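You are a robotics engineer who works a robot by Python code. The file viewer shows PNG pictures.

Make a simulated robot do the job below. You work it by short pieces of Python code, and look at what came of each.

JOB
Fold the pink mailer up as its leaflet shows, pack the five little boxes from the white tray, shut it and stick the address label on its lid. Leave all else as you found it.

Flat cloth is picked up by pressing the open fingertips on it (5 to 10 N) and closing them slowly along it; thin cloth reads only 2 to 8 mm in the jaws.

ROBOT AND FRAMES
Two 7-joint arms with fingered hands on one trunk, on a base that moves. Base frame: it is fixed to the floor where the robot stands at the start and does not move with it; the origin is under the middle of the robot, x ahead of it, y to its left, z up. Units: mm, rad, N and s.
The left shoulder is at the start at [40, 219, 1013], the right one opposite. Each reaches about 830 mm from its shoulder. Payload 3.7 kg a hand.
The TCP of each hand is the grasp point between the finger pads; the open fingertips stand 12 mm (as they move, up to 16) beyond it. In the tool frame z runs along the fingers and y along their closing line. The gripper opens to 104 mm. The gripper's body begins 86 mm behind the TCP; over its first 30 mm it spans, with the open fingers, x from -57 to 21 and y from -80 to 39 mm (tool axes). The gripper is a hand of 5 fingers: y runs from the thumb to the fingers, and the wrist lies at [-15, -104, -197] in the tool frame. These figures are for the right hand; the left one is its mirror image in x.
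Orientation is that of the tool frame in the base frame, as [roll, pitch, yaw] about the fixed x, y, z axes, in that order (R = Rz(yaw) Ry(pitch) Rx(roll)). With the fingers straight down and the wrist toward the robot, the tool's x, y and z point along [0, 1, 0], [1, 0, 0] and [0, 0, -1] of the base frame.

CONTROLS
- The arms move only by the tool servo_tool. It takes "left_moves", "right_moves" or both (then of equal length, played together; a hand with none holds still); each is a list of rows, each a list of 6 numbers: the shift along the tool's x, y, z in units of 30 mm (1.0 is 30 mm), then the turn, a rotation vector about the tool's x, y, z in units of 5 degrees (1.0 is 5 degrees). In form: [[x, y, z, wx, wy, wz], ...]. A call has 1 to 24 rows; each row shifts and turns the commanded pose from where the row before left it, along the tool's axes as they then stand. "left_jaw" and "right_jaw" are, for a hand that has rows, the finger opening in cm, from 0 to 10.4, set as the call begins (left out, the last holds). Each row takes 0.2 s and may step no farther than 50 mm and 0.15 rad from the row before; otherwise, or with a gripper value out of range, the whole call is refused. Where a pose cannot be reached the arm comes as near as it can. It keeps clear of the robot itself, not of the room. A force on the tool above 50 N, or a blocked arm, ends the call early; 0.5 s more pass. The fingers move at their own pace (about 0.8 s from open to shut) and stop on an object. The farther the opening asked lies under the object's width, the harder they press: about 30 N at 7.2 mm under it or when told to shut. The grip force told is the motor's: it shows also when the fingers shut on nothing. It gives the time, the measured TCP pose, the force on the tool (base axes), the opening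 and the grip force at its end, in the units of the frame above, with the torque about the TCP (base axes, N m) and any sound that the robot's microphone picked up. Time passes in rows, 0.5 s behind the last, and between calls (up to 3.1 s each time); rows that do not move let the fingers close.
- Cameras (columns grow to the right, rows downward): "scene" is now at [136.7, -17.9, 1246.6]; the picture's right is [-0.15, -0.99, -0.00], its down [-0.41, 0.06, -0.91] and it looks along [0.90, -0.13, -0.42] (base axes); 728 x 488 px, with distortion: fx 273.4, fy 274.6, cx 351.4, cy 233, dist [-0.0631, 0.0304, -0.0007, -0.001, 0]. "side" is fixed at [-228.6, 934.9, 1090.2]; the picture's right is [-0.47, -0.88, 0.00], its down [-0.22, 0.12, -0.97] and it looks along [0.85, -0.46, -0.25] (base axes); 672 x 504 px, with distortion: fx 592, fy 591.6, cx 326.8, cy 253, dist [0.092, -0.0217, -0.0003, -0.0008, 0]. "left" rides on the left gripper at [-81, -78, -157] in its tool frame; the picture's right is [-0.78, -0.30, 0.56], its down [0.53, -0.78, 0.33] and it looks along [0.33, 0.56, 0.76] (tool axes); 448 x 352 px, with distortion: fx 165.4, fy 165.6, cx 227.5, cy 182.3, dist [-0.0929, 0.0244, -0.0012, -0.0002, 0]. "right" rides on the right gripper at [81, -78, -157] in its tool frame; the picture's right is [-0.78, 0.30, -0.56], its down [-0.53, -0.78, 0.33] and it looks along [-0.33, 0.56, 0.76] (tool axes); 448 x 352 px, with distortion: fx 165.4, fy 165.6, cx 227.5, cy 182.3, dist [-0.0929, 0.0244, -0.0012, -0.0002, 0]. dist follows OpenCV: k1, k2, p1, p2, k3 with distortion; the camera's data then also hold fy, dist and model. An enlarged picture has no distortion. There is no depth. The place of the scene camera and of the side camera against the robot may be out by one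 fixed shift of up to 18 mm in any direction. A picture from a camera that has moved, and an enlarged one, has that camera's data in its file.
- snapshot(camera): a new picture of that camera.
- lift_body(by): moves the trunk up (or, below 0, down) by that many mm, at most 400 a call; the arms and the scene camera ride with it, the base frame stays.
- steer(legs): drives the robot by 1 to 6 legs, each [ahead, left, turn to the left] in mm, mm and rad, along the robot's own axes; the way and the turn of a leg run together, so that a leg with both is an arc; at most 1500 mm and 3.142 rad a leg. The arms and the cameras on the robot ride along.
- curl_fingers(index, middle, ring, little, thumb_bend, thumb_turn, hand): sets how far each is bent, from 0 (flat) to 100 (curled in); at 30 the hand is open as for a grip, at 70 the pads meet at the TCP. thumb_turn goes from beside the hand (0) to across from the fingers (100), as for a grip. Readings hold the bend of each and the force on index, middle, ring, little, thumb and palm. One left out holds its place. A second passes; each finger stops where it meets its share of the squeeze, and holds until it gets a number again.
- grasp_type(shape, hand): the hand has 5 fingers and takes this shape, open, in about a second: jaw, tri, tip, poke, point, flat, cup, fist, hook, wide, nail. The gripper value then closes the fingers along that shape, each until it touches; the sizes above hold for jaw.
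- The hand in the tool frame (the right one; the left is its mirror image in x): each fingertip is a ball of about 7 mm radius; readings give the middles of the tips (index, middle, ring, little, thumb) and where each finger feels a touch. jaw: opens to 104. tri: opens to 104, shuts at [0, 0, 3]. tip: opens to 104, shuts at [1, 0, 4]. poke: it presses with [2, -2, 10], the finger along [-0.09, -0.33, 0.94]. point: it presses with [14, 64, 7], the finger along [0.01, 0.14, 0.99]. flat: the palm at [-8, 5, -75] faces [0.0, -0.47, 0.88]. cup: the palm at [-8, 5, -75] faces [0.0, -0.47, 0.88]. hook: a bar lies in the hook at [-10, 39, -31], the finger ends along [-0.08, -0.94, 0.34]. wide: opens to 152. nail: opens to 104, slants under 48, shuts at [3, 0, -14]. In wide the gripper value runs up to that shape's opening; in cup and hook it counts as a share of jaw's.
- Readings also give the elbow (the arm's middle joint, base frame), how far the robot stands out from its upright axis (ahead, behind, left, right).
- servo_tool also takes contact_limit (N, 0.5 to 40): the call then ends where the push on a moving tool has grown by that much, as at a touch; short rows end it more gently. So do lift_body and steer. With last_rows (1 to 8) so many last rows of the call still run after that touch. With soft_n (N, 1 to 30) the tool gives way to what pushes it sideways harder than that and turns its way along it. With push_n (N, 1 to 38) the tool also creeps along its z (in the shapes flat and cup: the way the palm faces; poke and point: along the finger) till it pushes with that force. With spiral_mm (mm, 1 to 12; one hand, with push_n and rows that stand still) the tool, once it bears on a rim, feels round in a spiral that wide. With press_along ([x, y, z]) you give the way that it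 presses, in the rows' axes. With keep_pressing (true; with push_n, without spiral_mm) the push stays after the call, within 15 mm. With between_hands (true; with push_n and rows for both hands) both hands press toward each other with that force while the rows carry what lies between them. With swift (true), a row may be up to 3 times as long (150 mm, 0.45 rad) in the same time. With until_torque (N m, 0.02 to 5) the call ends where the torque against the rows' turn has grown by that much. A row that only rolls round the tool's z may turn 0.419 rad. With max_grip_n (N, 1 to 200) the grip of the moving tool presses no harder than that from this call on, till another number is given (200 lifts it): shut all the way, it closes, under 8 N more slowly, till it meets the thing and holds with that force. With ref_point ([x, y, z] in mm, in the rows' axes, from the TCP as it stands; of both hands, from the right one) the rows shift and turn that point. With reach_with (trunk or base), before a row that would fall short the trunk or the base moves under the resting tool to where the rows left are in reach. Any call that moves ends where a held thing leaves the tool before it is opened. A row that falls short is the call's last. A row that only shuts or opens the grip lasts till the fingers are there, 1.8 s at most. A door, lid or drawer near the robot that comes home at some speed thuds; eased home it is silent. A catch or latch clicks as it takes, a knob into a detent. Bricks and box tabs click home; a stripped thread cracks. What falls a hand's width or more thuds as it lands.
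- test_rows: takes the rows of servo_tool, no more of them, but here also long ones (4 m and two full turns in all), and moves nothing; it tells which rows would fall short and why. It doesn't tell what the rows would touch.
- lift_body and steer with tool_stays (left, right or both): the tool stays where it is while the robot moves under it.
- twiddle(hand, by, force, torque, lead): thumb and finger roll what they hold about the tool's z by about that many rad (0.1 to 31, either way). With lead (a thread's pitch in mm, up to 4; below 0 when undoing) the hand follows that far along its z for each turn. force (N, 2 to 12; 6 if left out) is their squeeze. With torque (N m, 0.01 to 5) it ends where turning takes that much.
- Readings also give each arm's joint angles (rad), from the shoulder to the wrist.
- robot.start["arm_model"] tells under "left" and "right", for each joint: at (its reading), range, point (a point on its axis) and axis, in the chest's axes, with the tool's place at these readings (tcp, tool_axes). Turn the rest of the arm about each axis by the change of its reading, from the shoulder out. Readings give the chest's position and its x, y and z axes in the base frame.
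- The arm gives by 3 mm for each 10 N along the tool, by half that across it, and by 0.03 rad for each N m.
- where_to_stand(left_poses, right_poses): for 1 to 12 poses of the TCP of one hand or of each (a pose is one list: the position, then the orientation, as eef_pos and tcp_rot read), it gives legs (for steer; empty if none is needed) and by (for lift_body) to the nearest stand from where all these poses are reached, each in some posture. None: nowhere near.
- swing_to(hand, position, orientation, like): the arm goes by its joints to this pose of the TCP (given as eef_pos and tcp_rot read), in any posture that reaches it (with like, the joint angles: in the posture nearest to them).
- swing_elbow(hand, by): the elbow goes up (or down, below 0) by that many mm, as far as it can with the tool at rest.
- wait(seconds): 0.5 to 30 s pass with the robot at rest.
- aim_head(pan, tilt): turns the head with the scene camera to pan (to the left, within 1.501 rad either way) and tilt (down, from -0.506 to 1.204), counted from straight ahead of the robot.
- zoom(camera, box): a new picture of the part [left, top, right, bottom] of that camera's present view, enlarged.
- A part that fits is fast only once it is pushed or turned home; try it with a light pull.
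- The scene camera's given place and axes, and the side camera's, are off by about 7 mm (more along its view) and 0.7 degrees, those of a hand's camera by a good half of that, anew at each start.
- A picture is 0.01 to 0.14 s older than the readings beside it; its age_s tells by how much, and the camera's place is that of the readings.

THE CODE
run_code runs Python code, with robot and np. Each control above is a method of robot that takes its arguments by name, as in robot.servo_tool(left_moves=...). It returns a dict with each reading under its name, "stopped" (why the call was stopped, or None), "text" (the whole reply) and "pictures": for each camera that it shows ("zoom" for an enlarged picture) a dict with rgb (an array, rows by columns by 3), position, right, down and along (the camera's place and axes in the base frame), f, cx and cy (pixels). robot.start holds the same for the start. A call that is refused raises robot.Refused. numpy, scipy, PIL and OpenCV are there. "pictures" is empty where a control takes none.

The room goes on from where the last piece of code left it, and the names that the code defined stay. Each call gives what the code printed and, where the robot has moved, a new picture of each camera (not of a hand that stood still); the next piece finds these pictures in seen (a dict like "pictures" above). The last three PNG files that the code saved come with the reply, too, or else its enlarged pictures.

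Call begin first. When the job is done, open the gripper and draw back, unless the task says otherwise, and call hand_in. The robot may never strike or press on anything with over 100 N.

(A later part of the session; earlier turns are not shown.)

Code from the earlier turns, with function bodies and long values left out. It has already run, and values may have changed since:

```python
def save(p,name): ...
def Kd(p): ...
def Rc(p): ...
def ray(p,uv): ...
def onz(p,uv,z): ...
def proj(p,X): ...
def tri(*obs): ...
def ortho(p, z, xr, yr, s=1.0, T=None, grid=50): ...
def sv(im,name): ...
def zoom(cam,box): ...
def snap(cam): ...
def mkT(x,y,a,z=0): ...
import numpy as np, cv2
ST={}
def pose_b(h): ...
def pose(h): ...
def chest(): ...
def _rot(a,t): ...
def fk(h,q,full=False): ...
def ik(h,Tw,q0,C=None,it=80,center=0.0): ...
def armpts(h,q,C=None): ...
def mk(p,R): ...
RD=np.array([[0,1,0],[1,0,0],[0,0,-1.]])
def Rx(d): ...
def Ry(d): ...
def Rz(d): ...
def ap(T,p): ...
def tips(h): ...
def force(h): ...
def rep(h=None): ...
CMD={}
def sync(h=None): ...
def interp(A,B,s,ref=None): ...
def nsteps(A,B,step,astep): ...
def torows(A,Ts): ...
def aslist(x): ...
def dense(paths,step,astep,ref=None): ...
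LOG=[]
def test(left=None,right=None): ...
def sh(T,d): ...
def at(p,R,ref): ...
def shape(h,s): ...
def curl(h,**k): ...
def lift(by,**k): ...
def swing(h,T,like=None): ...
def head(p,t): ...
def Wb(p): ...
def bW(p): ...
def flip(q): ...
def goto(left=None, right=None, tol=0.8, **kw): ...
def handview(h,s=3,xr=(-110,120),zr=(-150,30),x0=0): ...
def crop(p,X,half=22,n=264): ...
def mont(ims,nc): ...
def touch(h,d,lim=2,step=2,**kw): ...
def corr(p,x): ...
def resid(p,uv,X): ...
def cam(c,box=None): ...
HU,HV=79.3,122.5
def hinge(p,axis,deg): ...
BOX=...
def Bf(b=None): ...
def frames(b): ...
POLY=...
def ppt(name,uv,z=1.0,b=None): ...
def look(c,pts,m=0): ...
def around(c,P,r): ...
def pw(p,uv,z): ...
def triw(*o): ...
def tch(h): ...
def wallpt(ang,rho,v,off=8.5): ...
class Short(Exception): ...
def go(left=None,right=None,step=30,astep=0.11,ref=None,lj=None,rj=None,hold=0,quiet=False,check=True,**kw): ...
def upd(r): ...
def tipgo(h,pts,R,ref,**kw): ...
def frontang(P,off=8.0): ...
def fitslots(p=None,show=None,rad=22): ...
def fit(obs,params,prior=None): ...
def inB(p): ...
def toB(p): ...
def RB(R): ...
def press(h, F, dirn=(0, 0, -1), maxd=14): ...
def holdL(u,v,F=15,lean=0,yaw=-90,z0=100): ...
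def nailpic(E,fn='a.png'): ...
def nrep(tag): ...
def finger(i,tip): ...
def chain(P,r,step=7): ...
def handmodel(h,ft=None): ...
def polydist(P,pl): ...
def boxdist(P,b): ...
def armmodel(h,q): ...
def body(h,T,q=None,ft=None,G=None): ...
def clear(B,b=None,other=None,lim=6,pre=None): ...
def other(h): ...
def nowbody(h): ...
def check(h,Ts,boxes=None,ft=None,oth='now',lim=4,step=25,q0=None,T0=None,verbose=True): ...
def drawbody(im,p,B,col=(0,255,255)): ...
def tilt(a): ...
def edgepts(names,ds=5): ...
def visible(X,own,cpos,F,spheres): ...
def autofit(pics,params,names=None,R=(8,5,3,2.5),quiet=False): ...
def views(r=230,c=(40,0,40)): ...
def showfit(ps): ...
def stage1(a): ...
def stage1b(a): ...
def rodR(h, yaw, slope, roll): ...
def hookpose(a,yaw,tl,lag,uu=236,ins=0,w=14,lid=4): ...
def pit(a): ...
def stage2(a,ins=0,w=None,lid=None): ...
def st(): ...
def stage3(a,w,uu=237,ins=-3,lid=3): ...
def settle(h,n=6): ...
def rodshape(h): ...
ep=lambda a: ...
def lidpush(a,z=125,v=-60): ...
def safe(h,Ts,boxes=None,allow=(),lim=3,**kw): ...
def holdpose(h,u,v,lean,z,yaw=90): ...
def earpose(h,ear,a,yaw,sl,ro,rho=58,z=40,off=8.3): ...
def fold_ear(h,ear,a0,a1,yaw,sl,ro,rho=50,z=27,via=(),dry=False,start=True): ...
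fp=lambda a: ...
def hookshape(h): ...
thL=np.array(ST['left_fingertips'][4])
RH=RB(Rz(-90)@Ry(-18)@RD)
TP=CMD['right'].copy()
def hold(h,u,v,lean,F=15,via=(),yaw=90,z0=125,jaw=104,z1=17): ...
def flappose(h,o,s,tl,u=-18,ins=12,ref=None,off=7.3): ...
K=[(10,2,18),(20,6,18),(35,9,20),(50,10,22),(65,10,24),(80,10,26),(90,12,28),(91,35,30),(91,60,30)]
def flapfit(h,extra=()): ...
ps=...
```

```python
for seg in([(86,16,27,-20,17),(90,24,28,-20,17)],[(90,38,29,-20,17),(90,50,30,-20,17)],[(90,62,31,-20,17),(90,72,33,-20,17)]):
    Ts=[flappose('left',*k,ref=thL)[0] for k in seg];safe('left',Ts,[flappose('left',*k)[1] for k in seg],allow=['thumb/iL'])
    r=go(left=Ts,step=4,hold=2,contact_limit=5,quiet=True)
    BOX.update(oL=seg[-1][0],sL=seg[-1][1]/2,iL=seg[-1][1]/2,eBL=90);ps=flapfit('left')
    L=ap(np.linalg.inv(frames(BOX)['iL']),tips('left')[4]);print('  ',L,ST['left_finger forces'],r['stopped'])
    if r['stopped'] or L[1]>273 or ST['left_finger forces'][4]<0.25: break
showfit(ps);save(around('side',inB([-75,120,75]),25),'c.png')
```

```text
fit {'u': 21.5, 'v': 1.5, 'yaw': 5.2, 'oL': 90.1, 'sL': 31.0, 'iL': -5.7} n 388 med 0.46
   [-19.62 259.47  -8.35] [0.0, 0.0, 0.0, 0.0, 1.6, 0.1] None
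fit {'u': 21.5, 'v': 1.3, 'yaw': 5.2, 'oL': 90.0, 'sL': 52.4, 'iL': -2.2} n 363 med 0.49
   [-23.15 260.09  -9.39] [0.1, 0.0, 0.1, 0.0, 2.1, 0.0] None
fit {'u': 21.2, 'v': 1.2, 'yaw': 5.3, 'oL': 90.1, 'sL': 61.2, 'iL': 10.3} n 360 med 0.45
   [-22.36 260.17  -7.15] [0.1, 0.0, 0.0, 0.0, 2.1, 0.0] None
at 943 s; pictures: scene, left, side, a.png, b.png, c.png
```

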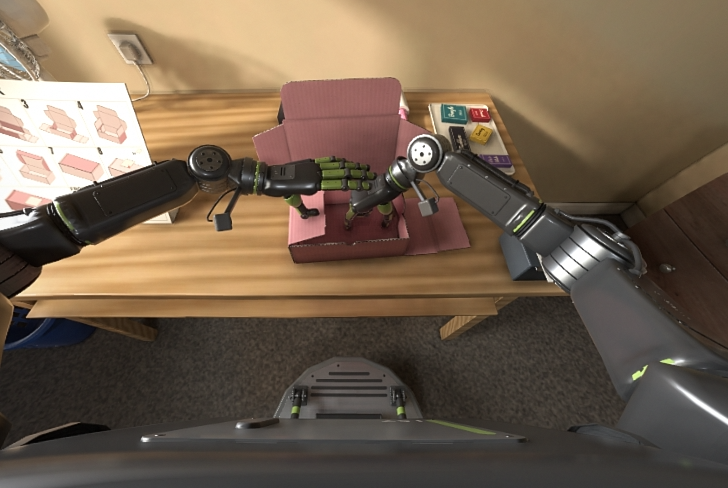

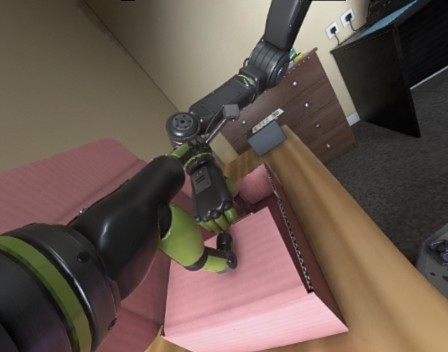

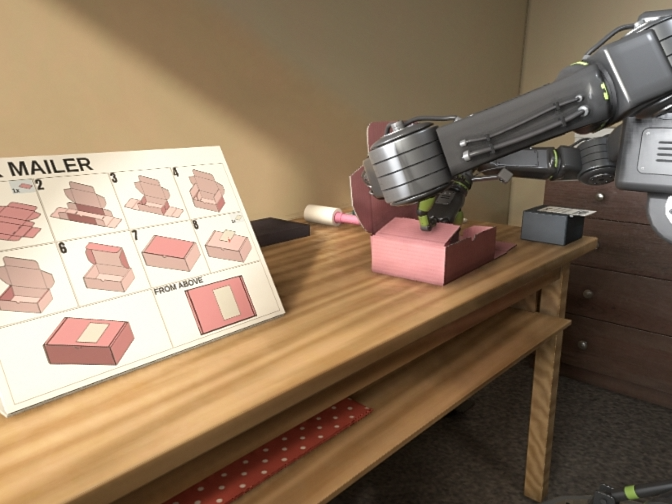

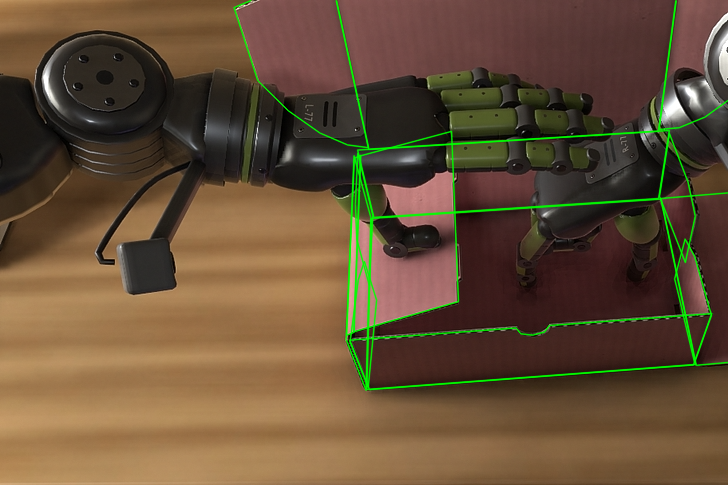

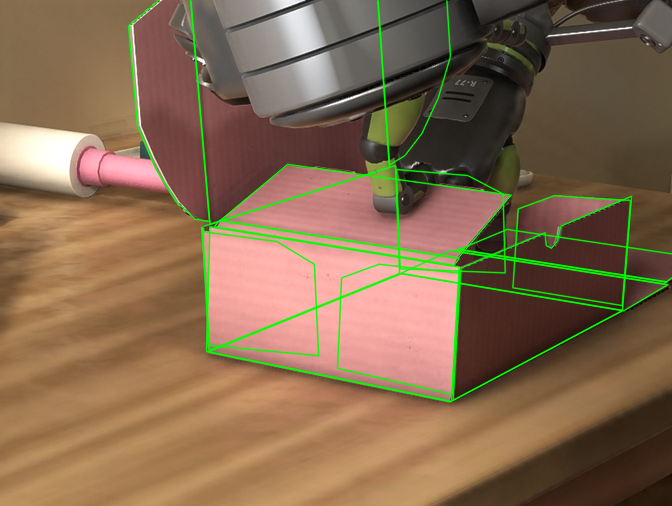

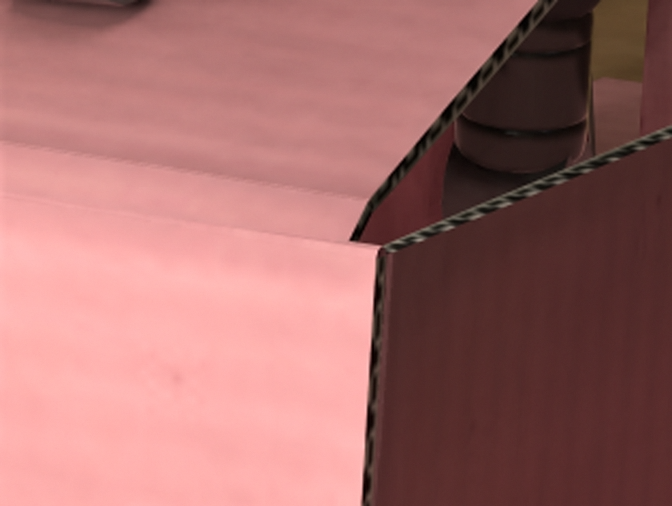

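```python
seg=[(90,60,31,-20,17),(88,50,30,-20,17),(78,42,30,-20,17),(66,36,30,-20,17),(54,30,30,-20,17)]
go(left=[flappose('left',*k,ref=thL)[0] for k in seg],step=5,hold=1,quiet=True);print(ST['left_finger forces'])
go(left=sh(CMD['left'],[0,25,35]),step=8,quiet=True)
BOX.update(oL=63,sL=28,iL=8);ps=flapfit('left',['eBL','eFL']);showfit(ps)
shape('left','jaw');sync('left');go(left=CMD['left'],lj=104,hold=4,quiet=True);settle('left');print(ST['left_fingertips'])
```

```text
[0.0, 0.1, 0.0, 0.0, 0.0, 0.0]
fit {'u': 21.3, 'v': 0.9, 'yaw': 5.3, 'oL': 65.6, 'sL': 43.0, 'iL': -9.1, 'eBL': 88.1, 'eFL': 93.5} n 447 med 0.44
[[-6.0, 58.9, 3.5], [10.9, 60.0, 3.8], [26.9, 60.3, 0.6], [43.3, 56.6, -19.3], [0.6, -59.0, 1.5]]
at 954 s; pictures: scene, left, side, a.png, b.png
```

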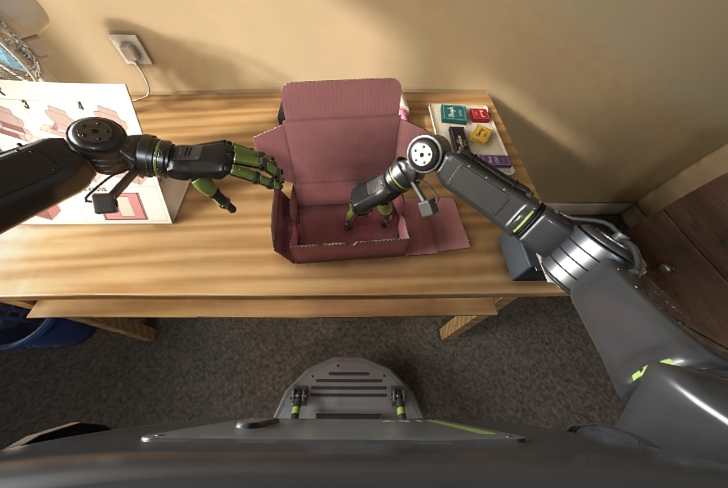

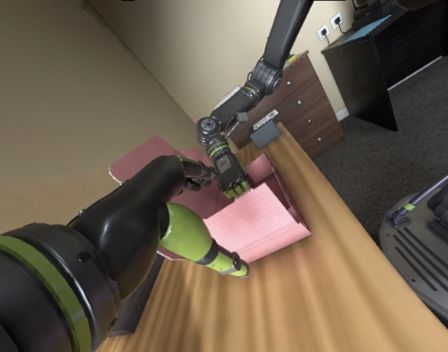

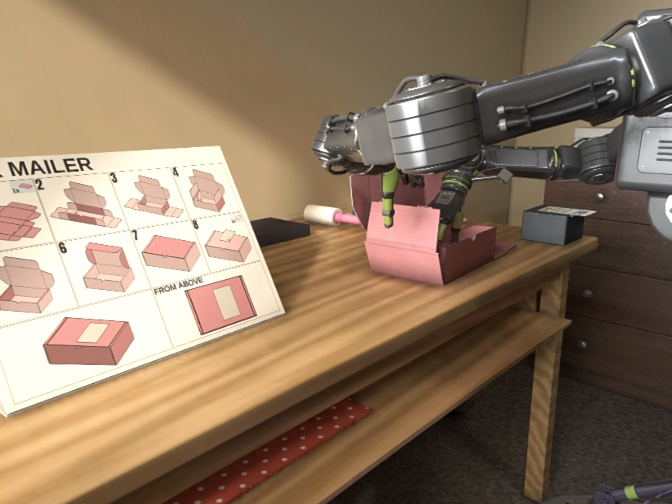

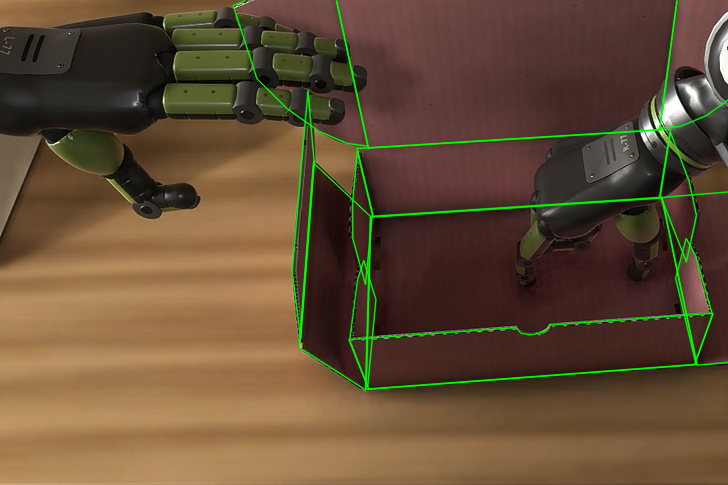

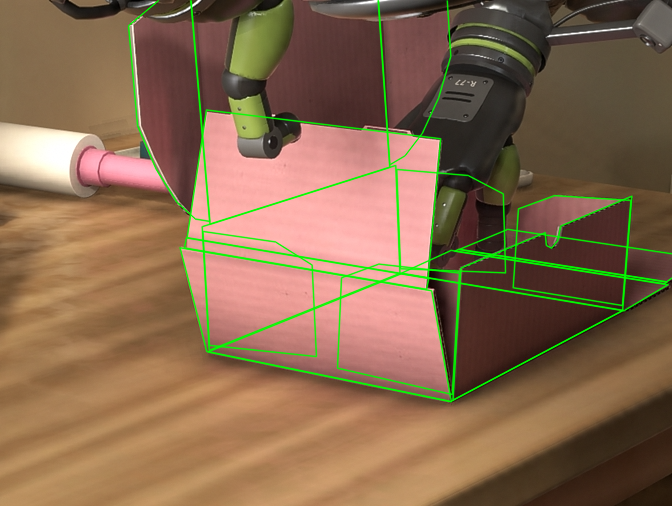

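```python
def jawtips(h,w):
    o=np.array([[6,59,3],[-11,59,4],[-28,60,0],[-43,57,-19],[0,-59,2.]]);c=np.array([[6,7,4],[-11,7,4],[-27,8,0],[-42,10,-12],[0,-8,3.]])
    t=c+(o-c)*w/104
    return t*([-1,1,1] if h=='left' else 1)
def rollpose(h,o,s,rho=56,zt=None,tl=None,w=104,u=-12,off=7.2):
    n='L' if h=='left' else 'R';sg=1 if h=='left' else -1
    sa=min(0.68*s,90);b=dict(BOX,**{'o'+n:o,'s'+n:sa,'i'+n:s-sa})
    Pf=toB(ppt('i'+n,(u,sg*(204.5+rho)),-off,b))
    if zt is not None:
        Pt=toB(ppt('o'+n,(u,sg*(HV+zt-2)),-off,b));d=Pf-Pt
        w=np.hypot(d[1],d[2])-14.5;tl=np.degrees(np.arctan2(d[2],-sg*d[1]))+np.degrees(1.3/(w+14.5))
    T=at(inB(Pf),RB(Rz(-sg*90)@Ry(-tl)@RD),[0,w/2+7.2,3.7])
    return T,b,w,tl
P1=[dict(o=58,s=30,tl=30),dict(o=66,s=34,tl=30),dict(o=78,s=42,tl=31),dict(o=90,s=50,tl=33),dict(o=90,s=62,tl=36),dict(o=90,s=74,tl=36)]
P2=[dict(o=90,s=s,zt=zt,rho=rho) for s,zt,rho in[(82,48,56),(90,48,56),(100,46,56),(110,43,55),(120,40,55),(130,37,54),(140,34,53),(150,31,52),(158,29,51),(165,28,51),(171,27,50),(176,27,50),(180,27,50)]]
q=np.array(ST['left_joint angles']);O=nowbody('right')
for k in P1+P2:
    T,b,w,tl=rollpose('left',**k);q,e,_=ik('left',T,q)
    print(k['o'],k['s'],round(w),round(tl),q.round(2),round(e),{a[0]+'/'+a[1]:v for a,v in clear(body('left',T,q,ft=jawtips('left',w)),b,O,lim=4).items()})
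```

```text
58 30 104 30 [ 0.95  1.15 -1.24  1.54  2.58 -1.06 -1.63] 0 {'index/iL': 0.5, 'middle/iL': -1.9, 'ring/iL': 1.0}
66 34 104 30 [ 0.97  1.13 -1.25  1.58  2.55 -1.   -1.58] 0 {'index/iL': 0.6, 'middle/iL': -0.0, 'ring/iL': 1.8}
78 42 104 31 [ 0.98  1.07 -1.26  1.62  2.52 -0.92 -1.53] 0 {'index/iL': 0.7, 'middle/iL': -0.2, 'ring/iL': 2.8}
90 50 104 33 [ 0.96  1.   -1.27  1.62  2.52 -0.85 -1.54] 0 {'index/iL': 0.7, 'middle/iL': -0.3, 'ring/iL': 3.6}
90 62 104 36 [ 0.9   0.96 -1.25  1.58  2.57 -0.85 -1.62] 0 {'index/iL': 0.7, 'middle/iL': -0.3, 'ring/iL': 3.8}
90 74 104 36 [ 0.88  0.94 -1.25  1.56  2.56 -0.84 -1.64] 0 {'index/iL': 0.6, 'middle/iL': -0.4, 'ring/iL': 3.8}
90 82 70 37 [ 0.88  0.9  -1.25  1.57  2.57 -0.81 -1.63] 0 {'thumb/oL': -0.2, 'index/iL': 0.2, 'middle/iL': -0.4, 'ring/iL': 3.6}
90 90 68 32 [ 0.96  0.91 -1.33  1.6   2.46 -0.76 -1.52] 0 {'thumb/oL': -0.2, 'index/iL': 0.2, 'middle/iL': -0.4, 'ring/iL': 3.6}
90 100 65 26 [ 1.05  0.9  -1.42  1.63  2.35 -0.73 -1.39] 0 {'thumb/oL': -0.2, 'index/iL': 0.1, 'middle/iL': -0.4, 'ring/iL': 3.5}
90 110 60 22 [ 1.11  0.89 -1.48  1.65  2.27 -0.71 -1.29] 0 {'thumb/oL': -0.2, 'index/iL': 0.1, 'middle/iL': -0.4, 'ring/iL': 3.3}
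90 120 56 17 [ 1.18  0.87 -1.56  1.66  2.17 -0.69 -1.19] 0 {'thumb/oL': -0.1, 'index/iL': 0.0, 'middle/iL': -0.4, 'ring/iL': 3.1}
90 130 49 13 [ 1.22  0.86 -1.61  1.67  2.1  -0.69 -1.1 ] 0 {'thumb/oL': -0.1, 'index/iL': -0.1, 'middle/iL': -0.3, 'ring/iL': 2.8}
90 140 43 11 [ 1.25  0.85 -1.65  1.67  2.05 -0.69 -1.05] 0 {'thumb/oL': -0.0, 'index/iL': -0.1, 'middle/iL': -0.3, 'ring/iL': 2.5}
90 150 35 9 [ 1.27  0.84 -1.67  1.67  2.03 -0.7  -1.02] 0 {'thumb/oL': 0.0, 'index/iL': -0.2, 'middle/iL': -0.3, 'ring/iL': 2.1}
90 158 29 9 [ 1.27  0.84 -1.67  1.66  2.02 -0.7  -1.02] 0 {'thumb/oL': 0.1, 'index/iL': -0.2, 'middle/iL': -0.3, 'ring/iL': 1.6}
90 165 23 7 [ 1.29  0.84 -1.7   1.67  1.99 -0.7  -0.99] 0 {'thumb/oL': 0.2, 'index/iL': -0.2, 'middle/iL': -0.2, 'ring/iL': 1.3}
90 171 18 8 [ 1.27  0.85 -1.68  1.66  2.01 -0.7  -1.02] 0 {'thumb/oL': 0.2, 'index/iL': -0.2, 'middle/iL': -0.2, 'ring/iL': 0.9, 'little/iL': 2.3}
90 176 13 6 [ 1.29  0.84 -1.7   1.67  1.99 -0.71 -0.99] 0 {'thumb/oL': 0.2, 'index/iL': -0.2, 'middle/iL': -0.2, 'ring/iL': 0.7, 'little/iL': 1.5}
90 180 10 5 [ 1.3   0.84 -1.71  1.67  1.97 -0.71 -0.97] 0 {'index/eFL': 1.9, 'middle/eFL': 1.8, 'thumb/oL': 0.3, 'index/iL': -0.2, 'middle/iL': -0.2, 'ring/iL': 0.4, 'little/iL': 0.8}
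at 954 s; pictures: none, as the robot has not moved
```

```python
T0=rollpose('left',**P1[0])[0]
Ts=[sh(pose('left'),[0,30,0]),sh(T0,[0,18,5]),T0];safe('left',Ts,lim=0.5,allow=['index/iL','middle/iL','ring/iL'])
goto(left=Ts,tol=1.5)
def hrep(h):
    t=toB(tips(h));print('   tips',t[[0,1,4]].round(1).tolist(),'ff',ST[h+'_finger forces'],'w',ST[h+'_width'],'F',force(h).round(1))
for seg in(P1[1:4],P1[4:]):
    r=go(left=[rollpose('left',**k)[0] for k in seg],step=4,hold=2,contact_limit=5,quiet=True);print(r['stopped']);hrep('left')
for w in(93,82,74):
    r=go(left=rollpose('left',o=90,s=76,tl=38,w=w)[0],lj=w,step=3,hold=2,max_grip_n=10,quiet=True);hrep('left')
BOX.update(rollpose('left',o=90,s=76,tl=38)[1]);ps=flapfit('left');showfit(ps)
```

```text
None
   tips [[-19.2, 82.3, 126.6], [-3.3, 82.2, 125.2], [-12.2, 182.5, 64.5]] ff [0.0, 0.8, 0.0, 0.1, 0.0, 0.0] w 96.4 F [-0.5  1.3 -0.3]
None
   tips [[-19.3, 65.0, 105.2], [-3.4, 65.0, 103.7], [-12.7, 161.6, 37.5]] ff [0.1, 1.7, 0.0, 0.0, 0.1, 0.1] w 96.4 F [1.1 1.2 0.7]
   tips [[-19.9, 63.1, 104.8], [-1.0, 64.2, 103.5], [-11.5, 150.7, 38.2]] ff [0.1, 1.2, 0.1, 0.0, 0.0, 0.0] w 93.1 F [0.3 0.8 1.3]
   tips [[-19.0, 64.4, 103.6], [-1.8, 64.4, 104.0], [-12.8, 142.0, 44.4]] ff [0.0, 1.1, 0.0, 0.0, 0.1, 0.1] w 81.9 F [-0.8  1.4  1.6]
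   tips [[-19.5, 64.4, 103.6], [-2.5, 64.2, 103.5], [-13.8, 136.1, 49.7]] ff [0.0, 1.0, 0.0, 0.0, 0.1, 0.0] w 74.4 F [-0.1  1.  -0.1]
fit {'u': 21.3, 'v': 1.5, 'yaw': 5.3, 'oL': 90.1, 'sL': 62.9, 'iL': 12.6} n 274 med 0.48
at 972 s; pictures: scene, left, side, a.png, b.png
```

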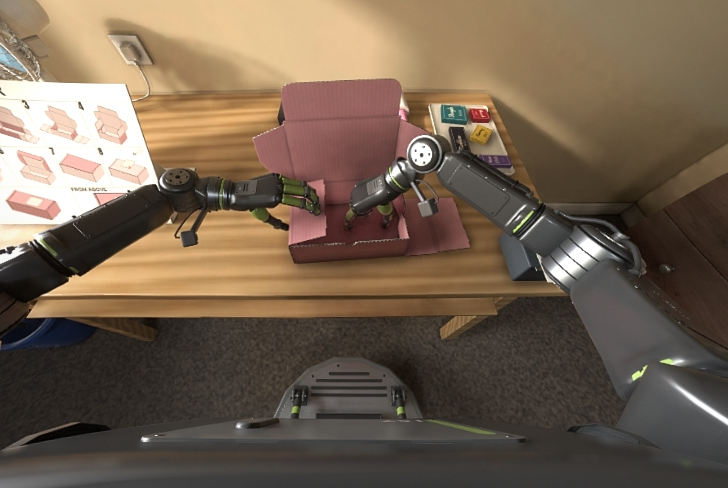

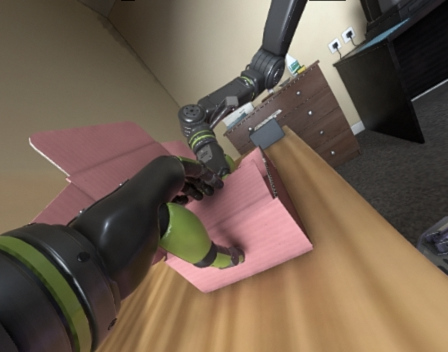

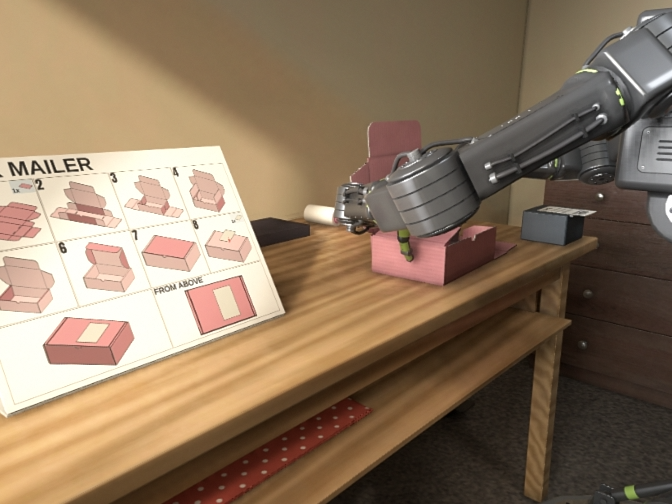

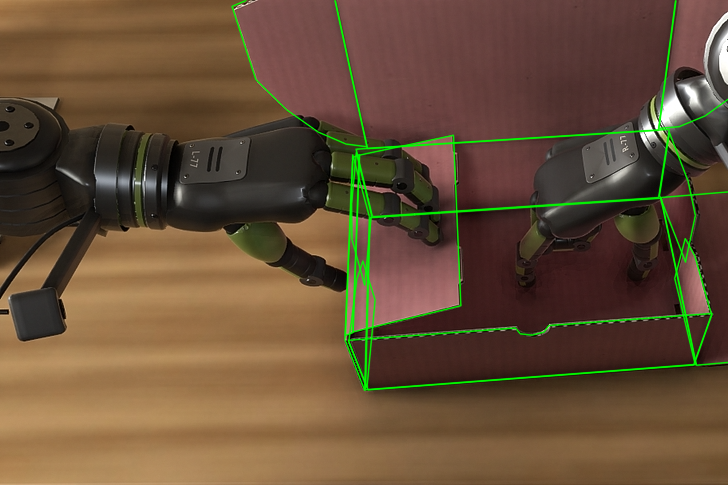

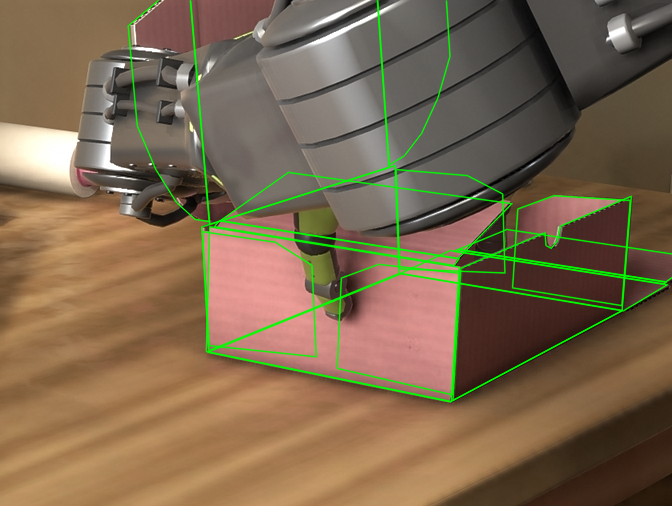

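```python
def rollsteps(h,P,fmax=7,**kw):
    for k in P:
        T,b,w,tl=rollpose(h,**dict(k,**kw))
        cur=ROLLW.get(h,999);a={}
        if cur-w>=3.05: a[h[0]+'j']=w;ROLLW[h]=w
        r=go(**{h:T},step=3,astep=0.04,hold=1,quiet=True,**a);print(k['s'],round(w),r['stopped']);hrep(h)
        BOX.update(b)
        if r['stopped'] or max(ST[h+'_finger forces'])>fmax: print('ABORT');return False
    return True
ROLLW={'left':74}
rollsteps('left',P2[:7])
ps=views(c=(0,110,50),r=130);showfit(ps);save(zoom('right',[60,0,330,212]),'c.png')
```

```text
82 70 None
   tips [[-19.6, 60.9, 98.5], [-2.6, 61.3, 98.6], [-13.9, 130.6, 47.5]] ff [0.0, 1.5, 0.1, 0.0, 0.6, 0.0] w 71.4 F [-0.7 -0.2  1.9]
90 68 None
   tips [[-17.3, 62.3, 90.2], [-1.2, 61.9, 89.8], [-11.8, 130.8, 48.7]] ff [0.4, 1.3, 0.0, 0.0, 1.4, 0.1] w 68.6 F [0.2 1.2 0.7]
100 65 None
   tips [[-15.9, 63.0, 80.2], [-0.2, 63.6, 81.5], [-11.2, 130.5, 48.7]] ff [0.4, 1.4, 0.1, 0.0, 2.0, 0.0] w 61.8 F [-0.1  1.2  2.6]
110 60 None
   tips [[-18.6, 62.3, 69.2], [-2.9, 62.9, 69.7], [-12.4, 130.0, 44.0]] ff [0.0, 2.0, 0.0, 0.1, 1.6, 0.0] w 58.3 F [0.6 1.7 3. ]
120 56 None
   tips [[-17.6, 64.7, 60.3], [-0.8, 66.8, 61.6], [-11.2, 130.9, 41.3]] ff [0.0, 1.9, 0.3, 0.0, 1.5, 0.1] w 52.4 F [0.2 2.3 3.8]
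130 49 None
   tips [[-16.7, 70.1, 49.9], [-0.3, 71.5, 49.6], [-10.3, 132.2, 36.5]] ff [0.2, 1.1, 0.6, 0.0, 1.3, 0.0] w 47.9 F [-1.2  1.6  2.8]
140 43 None
   tips [[-17.5, 76.9, 43.5], [-0.8, 77.8, 43.7], [-12.1, 130.8, 34.2]] ff [1.0, 1.2, 0.2, 0.0, 4.3, 0.0] w 40.3 F [0.7 2.6 2.3]
at 981 s; pictures: scene, left, side, a.png, b.png, c.png
```

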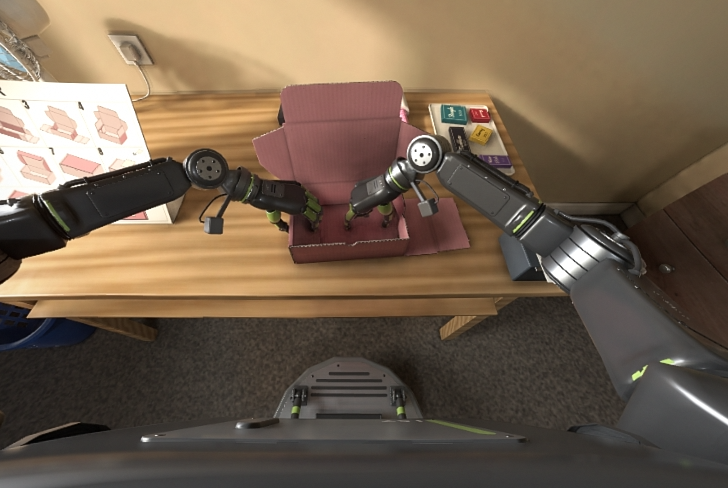

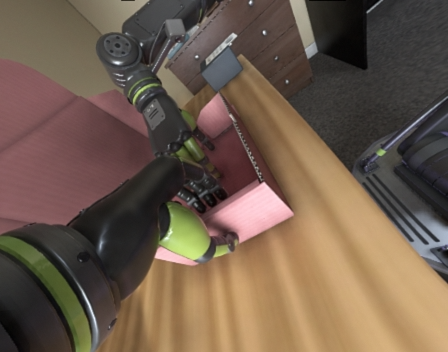

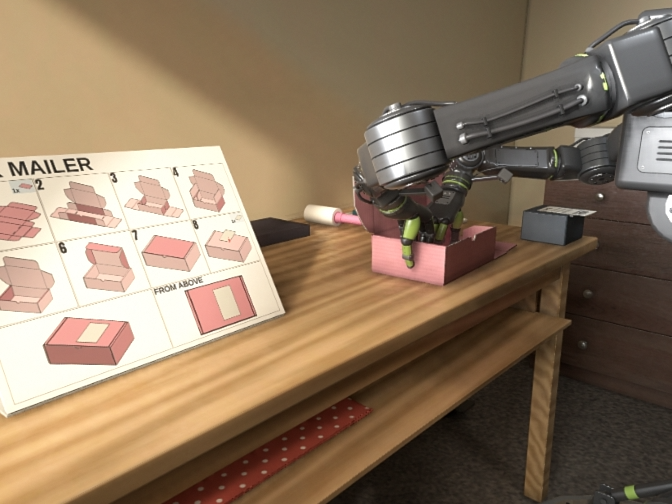

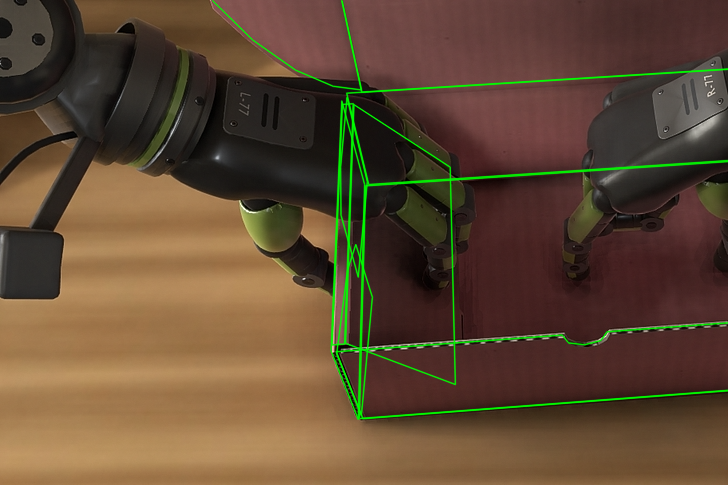

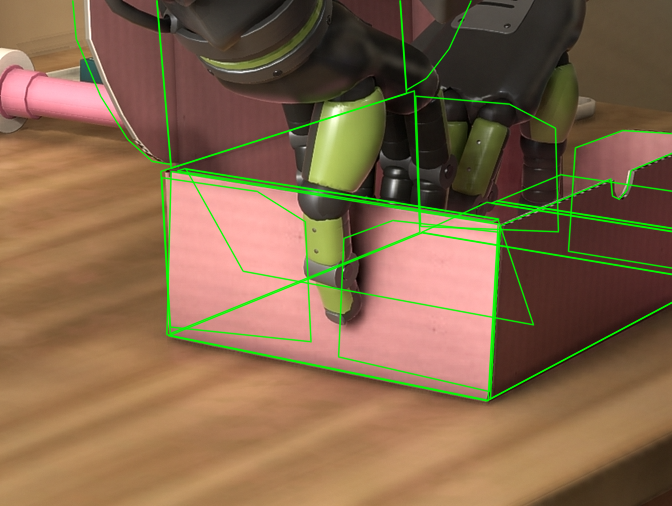

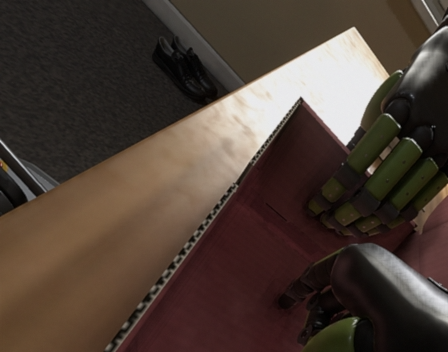

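```python
BOX['v']+=0.8
rollsteps('left',P2[7:],fmax=11)
print(LOG[-1][-300:])
ps=views(c=(0,110,50),r=130);showfit(ps);save(zoom('right',[200,70,400,227]),'c.png')
```

```text
150 35 None
   tips [[-17.8, 81.3, 37.7], [-0.4, 82.8, 38.3], [-11.8, 130.4, 31.1]] ff [0.5, 1.4, 0.0, 0.0, 1.2, 0.1] w 35.2 F [-0.   0.2  3. ]
158 29 None
   tips [[-17.1, 93.7, 34.7], [0.6, 93.4, 34.1], [-10.3, 130.5, 30.1]] ff [0.9, 1.2, 0.1, 0.0, 3.5, 0.0] w 25.7 F [-0.9  1.7  1.1]
165 23 None
   tips [[-17.8, 95.0, 34.0], [-0.1, 94.7, 33.3], [-11.4, 131.2, 29.5]] ff [2.1, 3.0, 0.0, 0.4, 3.9, 0.1] w 22.1 F [-0.  -0.7  2.9]
171 18 None
   tips [[-18.3, 95.7, 31.5], [-0.6, 95.3, 31.0], [-11.9, 129.3, 29.1]] ff [4.5, 4.6, 0.5, 1.1, 5.9, 0.0] w 22.7 F [ 0.1 -3.8  2.6]
176 13 None
   tips [[-17.2, 96.6, 30.7], [-1.0, 95.7, 30.8], [-12.4, 129.6, 29.6]] ff [5.2, 5.7, 0.7, 1.3, 5.4, 0.0] w 22.4 F [ 1.9 -6.4  4.1]
180 10 None
   tips [[-19.2, 94.9, 32.0], [-1.8, 95.3, 32.9], [-12.3, 129.4, 32.1]] ff [6.1, 6.1, 0.9, 1.4, 4.8, 0.1] w 22.3 F [ 2.7 -8.5  3.8]
z of: [2.618, -0.349]
trunk travel left (down, up): [-364.0, 107.0]
robot x, y, heading: [295.5, -8.5, 0.341]
stands out: [548.0, 367.0, 513.0, 423.0]
chest position: [303.1, -9.5, 1125.7]
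chest axes: [[0.9419, 0.336, -0.0005], [-0.336, 0.9419, 0.0002], [0.0005, 0.0, 1.0]]
head pan, tilt: [0.0, 1.0]
at 987 s; pictures: scene, left, side, a.png, b.png, c.png
```

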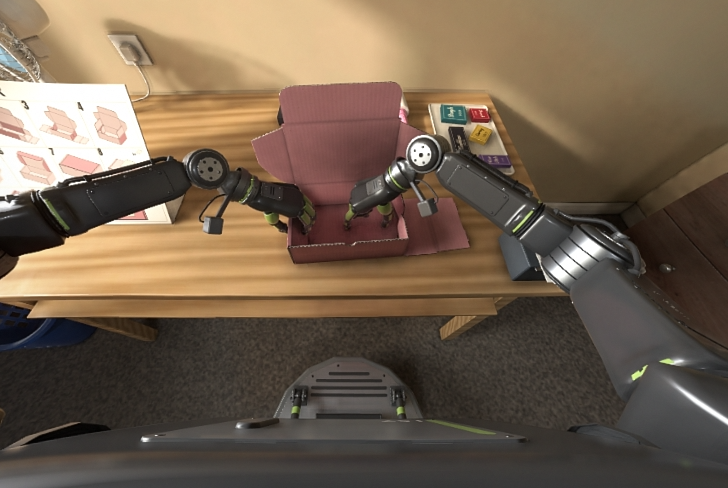

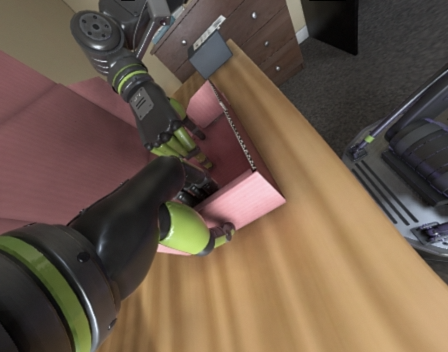

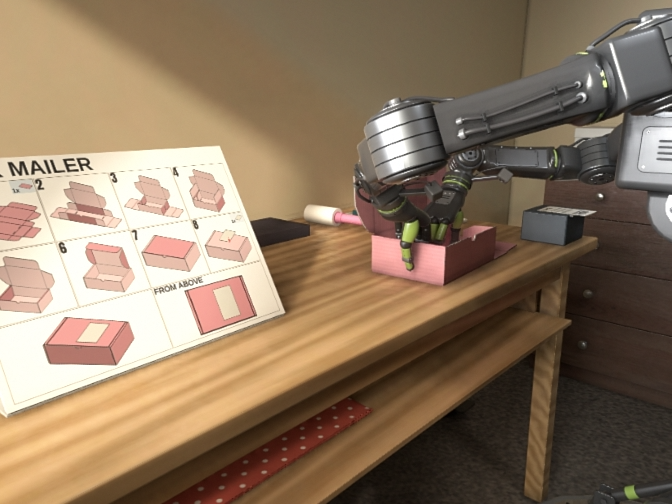

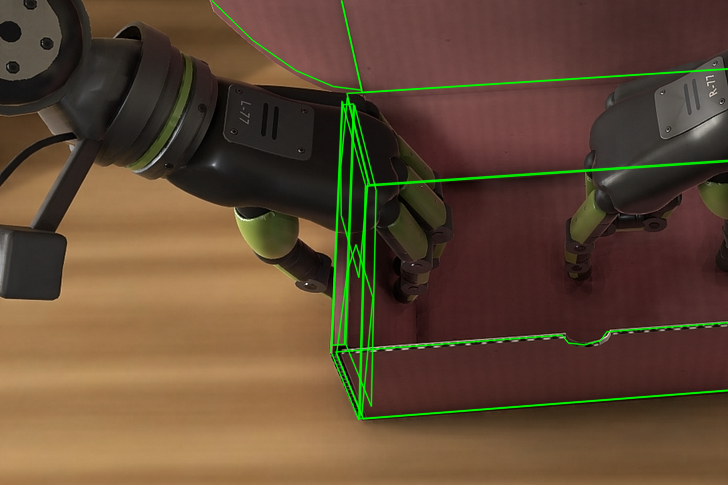

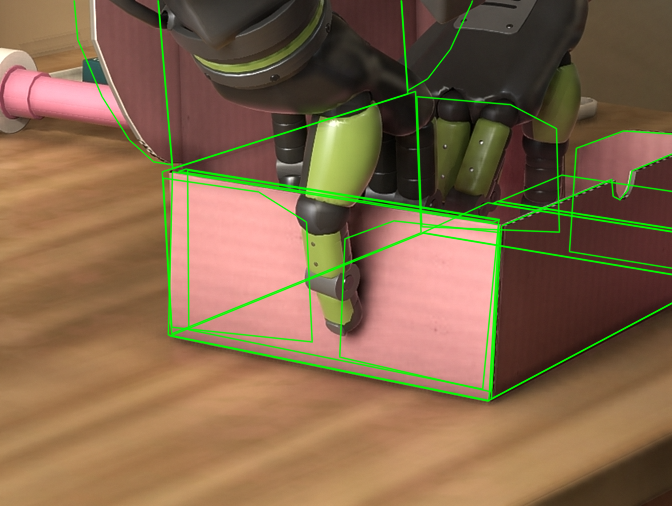

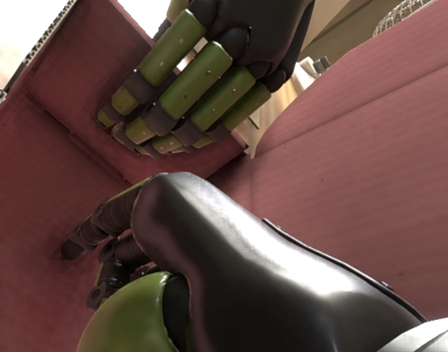

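```python
def bright(p,g=0.6): return (255*(p['rgb']/255.)**g).astype(np.uint8)
sv(bright(around('side',inB([-75,120,75]),14),0.8),'a.png')
sv(bright(around('scene',inB([-70,118,75]),22),0.7),'b.png')
pr=cam('right');uv=proj(pr,Wb(inB([-42,98,2])))[0];print(uv)
sv(cv2.resize(bright(zoom('right',[uv[0]-40,uv[1]-31,uv[0]+40,uv[1]+31]),0.55),None,fx=1.6,fy=1.6),'c.png')
```

```text
[227.56 121.17]
at 987 s; pictures: a.png, b.png, c.png
```

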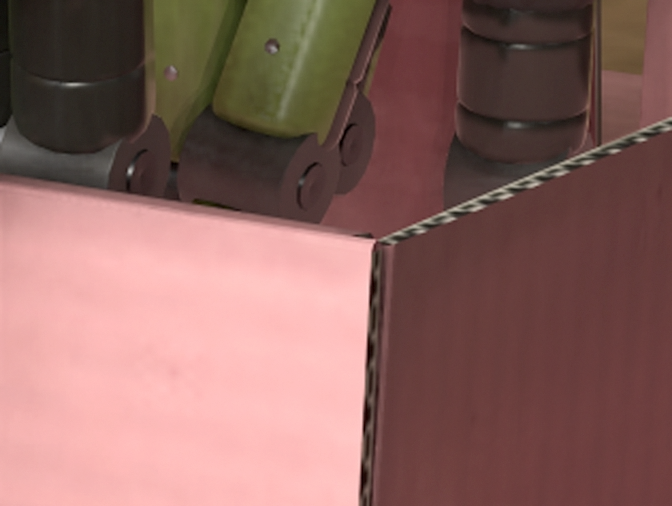

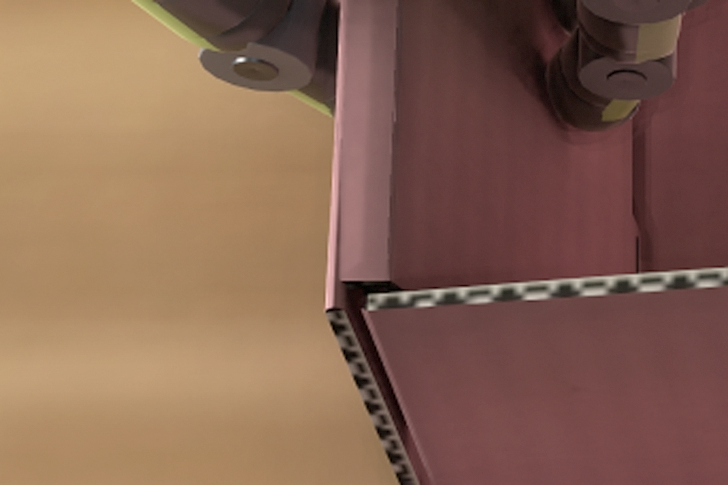

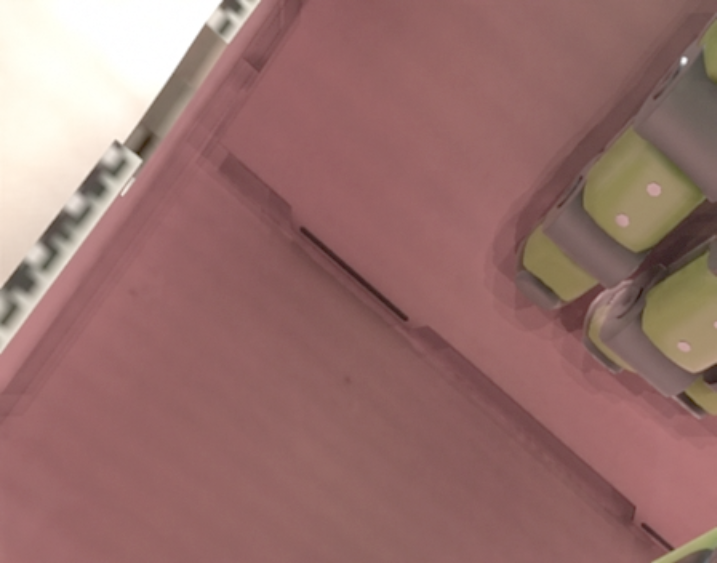

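```python
import inspect
hrep('left'); hrep('right')
r=robot.snapshot(camera='scene'); 
import PIL.Image as Im
ps=[]
for c in ['scene','side','left','right']:
    p=robot.snapshot(camera=c)['pictures'][c]; ps.append(p)
W_=Im.new('RGB',(1400,860))
W_.paste(Im.fromarray(ps[0]['rgb']),(0,0));W_.paste(Im.fromarray(ps[1]['rgb']),(728,0));W_.paste(Im.fromarray(ps[2]['rgb']),(0,505));W_.paste(Im.fromarray(ps[3]['rgb']),(460,505))
W_.save('all.png')
p=around('scene',inB([0,110,35]),130)
print(type(p), p.keys() if isinstance(p,dict) else None)
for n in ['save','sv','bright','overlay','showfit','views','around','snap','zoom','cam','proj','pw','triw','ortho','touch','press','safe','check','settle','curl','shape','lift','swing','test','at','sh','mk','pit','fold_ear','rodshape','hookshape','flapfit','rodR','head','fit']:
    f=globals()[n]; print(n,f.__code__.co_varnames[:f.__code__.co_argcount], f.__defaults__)
```

```text
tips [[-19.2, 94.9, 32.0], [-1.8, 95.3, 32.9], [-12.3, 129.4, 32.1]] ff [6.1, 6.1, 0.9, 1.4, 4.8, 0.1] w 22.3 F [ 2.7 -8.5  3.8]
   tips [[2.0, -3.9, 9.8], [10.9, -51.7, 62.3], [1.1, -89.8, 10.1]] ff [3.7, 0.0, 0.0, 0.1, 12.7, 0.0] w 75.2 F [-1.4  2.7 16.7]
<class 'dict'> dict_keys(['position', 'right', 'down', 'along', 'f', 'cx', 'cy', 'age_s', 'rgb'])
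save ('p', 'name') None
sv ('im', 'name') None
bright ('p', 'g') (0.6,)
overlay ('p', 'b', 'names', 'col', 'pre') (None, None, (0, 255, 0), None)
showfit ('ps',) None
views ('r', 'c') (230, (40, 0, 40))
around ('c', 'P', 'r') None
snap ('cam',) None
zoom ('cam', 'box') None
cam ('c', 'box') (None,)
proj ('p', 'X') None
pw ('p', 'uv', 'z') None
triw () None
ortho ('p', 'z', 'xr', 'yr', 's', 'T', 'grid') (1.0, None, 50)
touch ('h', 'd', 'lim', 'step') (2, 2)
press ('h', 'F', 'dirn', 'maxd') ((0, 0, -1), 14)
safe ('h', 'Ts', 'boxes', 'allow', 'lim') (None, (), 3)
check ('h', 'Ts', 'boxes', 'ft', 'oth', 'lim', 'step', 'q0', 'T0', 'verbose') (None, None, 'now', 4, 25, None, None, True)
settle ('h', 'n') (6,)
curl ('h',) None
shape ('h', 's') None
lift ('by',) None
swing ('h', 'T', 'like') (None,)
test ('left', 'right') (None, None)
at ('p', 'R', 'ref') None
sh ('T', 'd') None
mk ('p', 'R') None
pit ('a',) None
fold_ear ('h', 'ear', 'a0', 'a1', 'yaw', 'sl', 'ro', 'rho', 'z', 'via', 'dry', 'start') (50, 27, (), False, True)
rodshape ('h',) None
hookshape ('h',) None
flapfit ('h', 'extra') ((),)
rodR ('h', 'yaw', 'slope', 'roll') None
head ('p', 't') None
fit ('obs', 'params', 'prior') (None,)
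at 987 s; pictures: all.png
```

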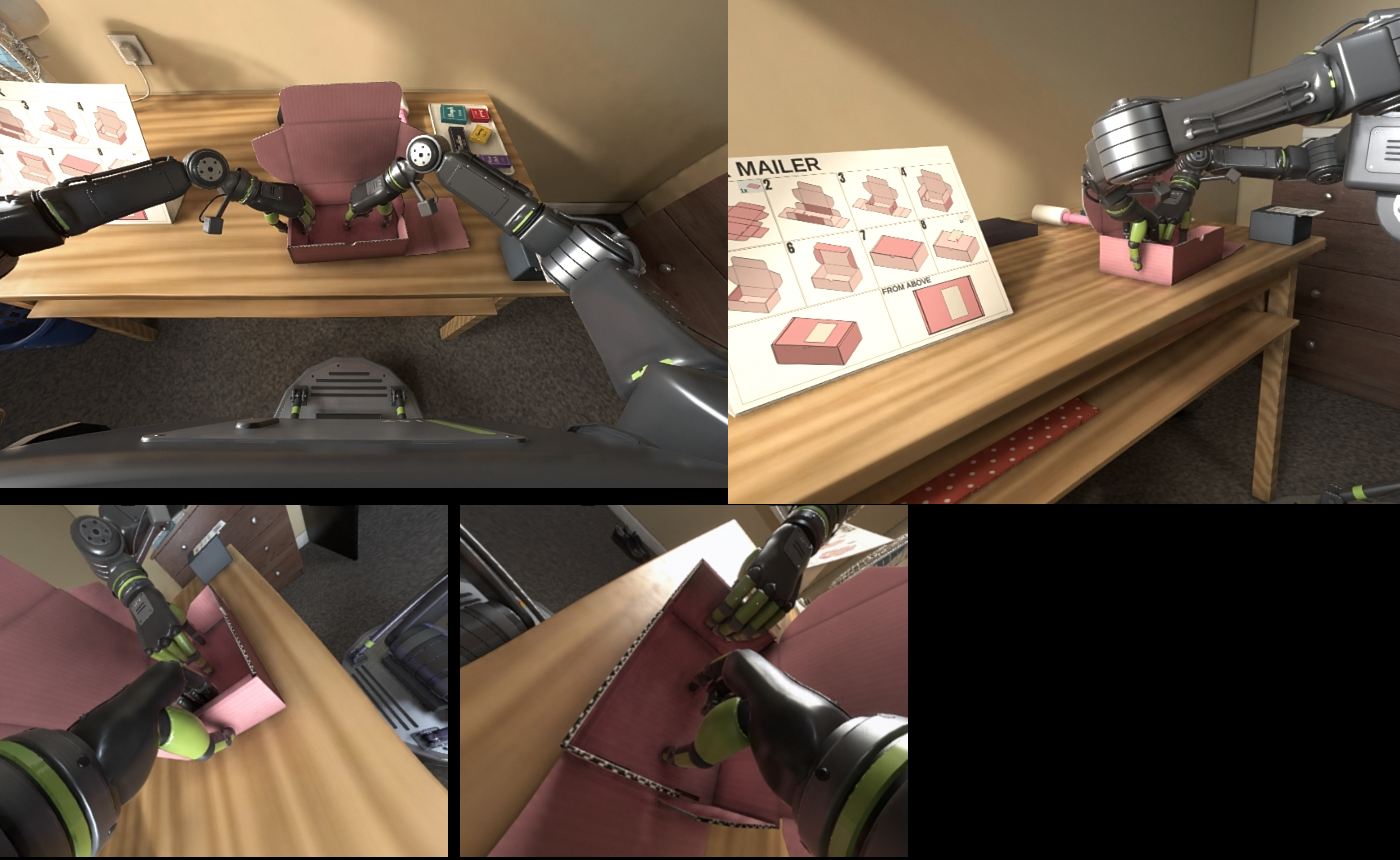

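```python
p1=robot.zoom(camera='right',box=[200,40,340,170])['pictures']['zoom']
p2=around('scene',inB([0,110,25]),110)
p3=around('side',inB([0,110,35]),130)
def tile(ps,name,h=620,g=0.7):
    ims=[]
    for p in ps:
        a=p['rgb'] if isinstance(p,dict) else np.array(p)
        a=(255*(a/255.)**g).astype(np.uint8)
        im=Im.fromarray(a);im=im.resize((int(im.width*h/im.height),h),Im.LANCZOS);ims.append(im)
    Wd=sum(i.width for i in ims);o=Im.new('RGB',(Wd,h));x=0
    for i in ims:o.paste(i,(x,0));x+=i.width
    o.save(name)
tile([p1,p2],'a.png',700,0.55);tile([p3],'b.png')
print({k:v for k,v in POLY.items() if k in('iL','sL','oL','eFL','eBL')})
```

```text
{'eFL': [(-82.5, 120.3), (-82.5, 195), (-136, 195), (-148, 171), (-151.5, 120.3)], 'eBL': [(82.5, 120.3), (82.5, 195), (136, 195), (148, 171), (151.5, 120.3)], 'oL': [(-80, 122.5), (-80, 198.5), (80, 198.5), (80, 122.5)], 'sL': [(-77, 198.5), (-77, 204.5), (77, 204.5), (77, 198.5)], 'iL': [(-76.5, 204.5), (-73.5, 278.5), (73.5, 278.5), (76.5, 204.5)]}
at 987 s; pictures: a.png, b.png
```

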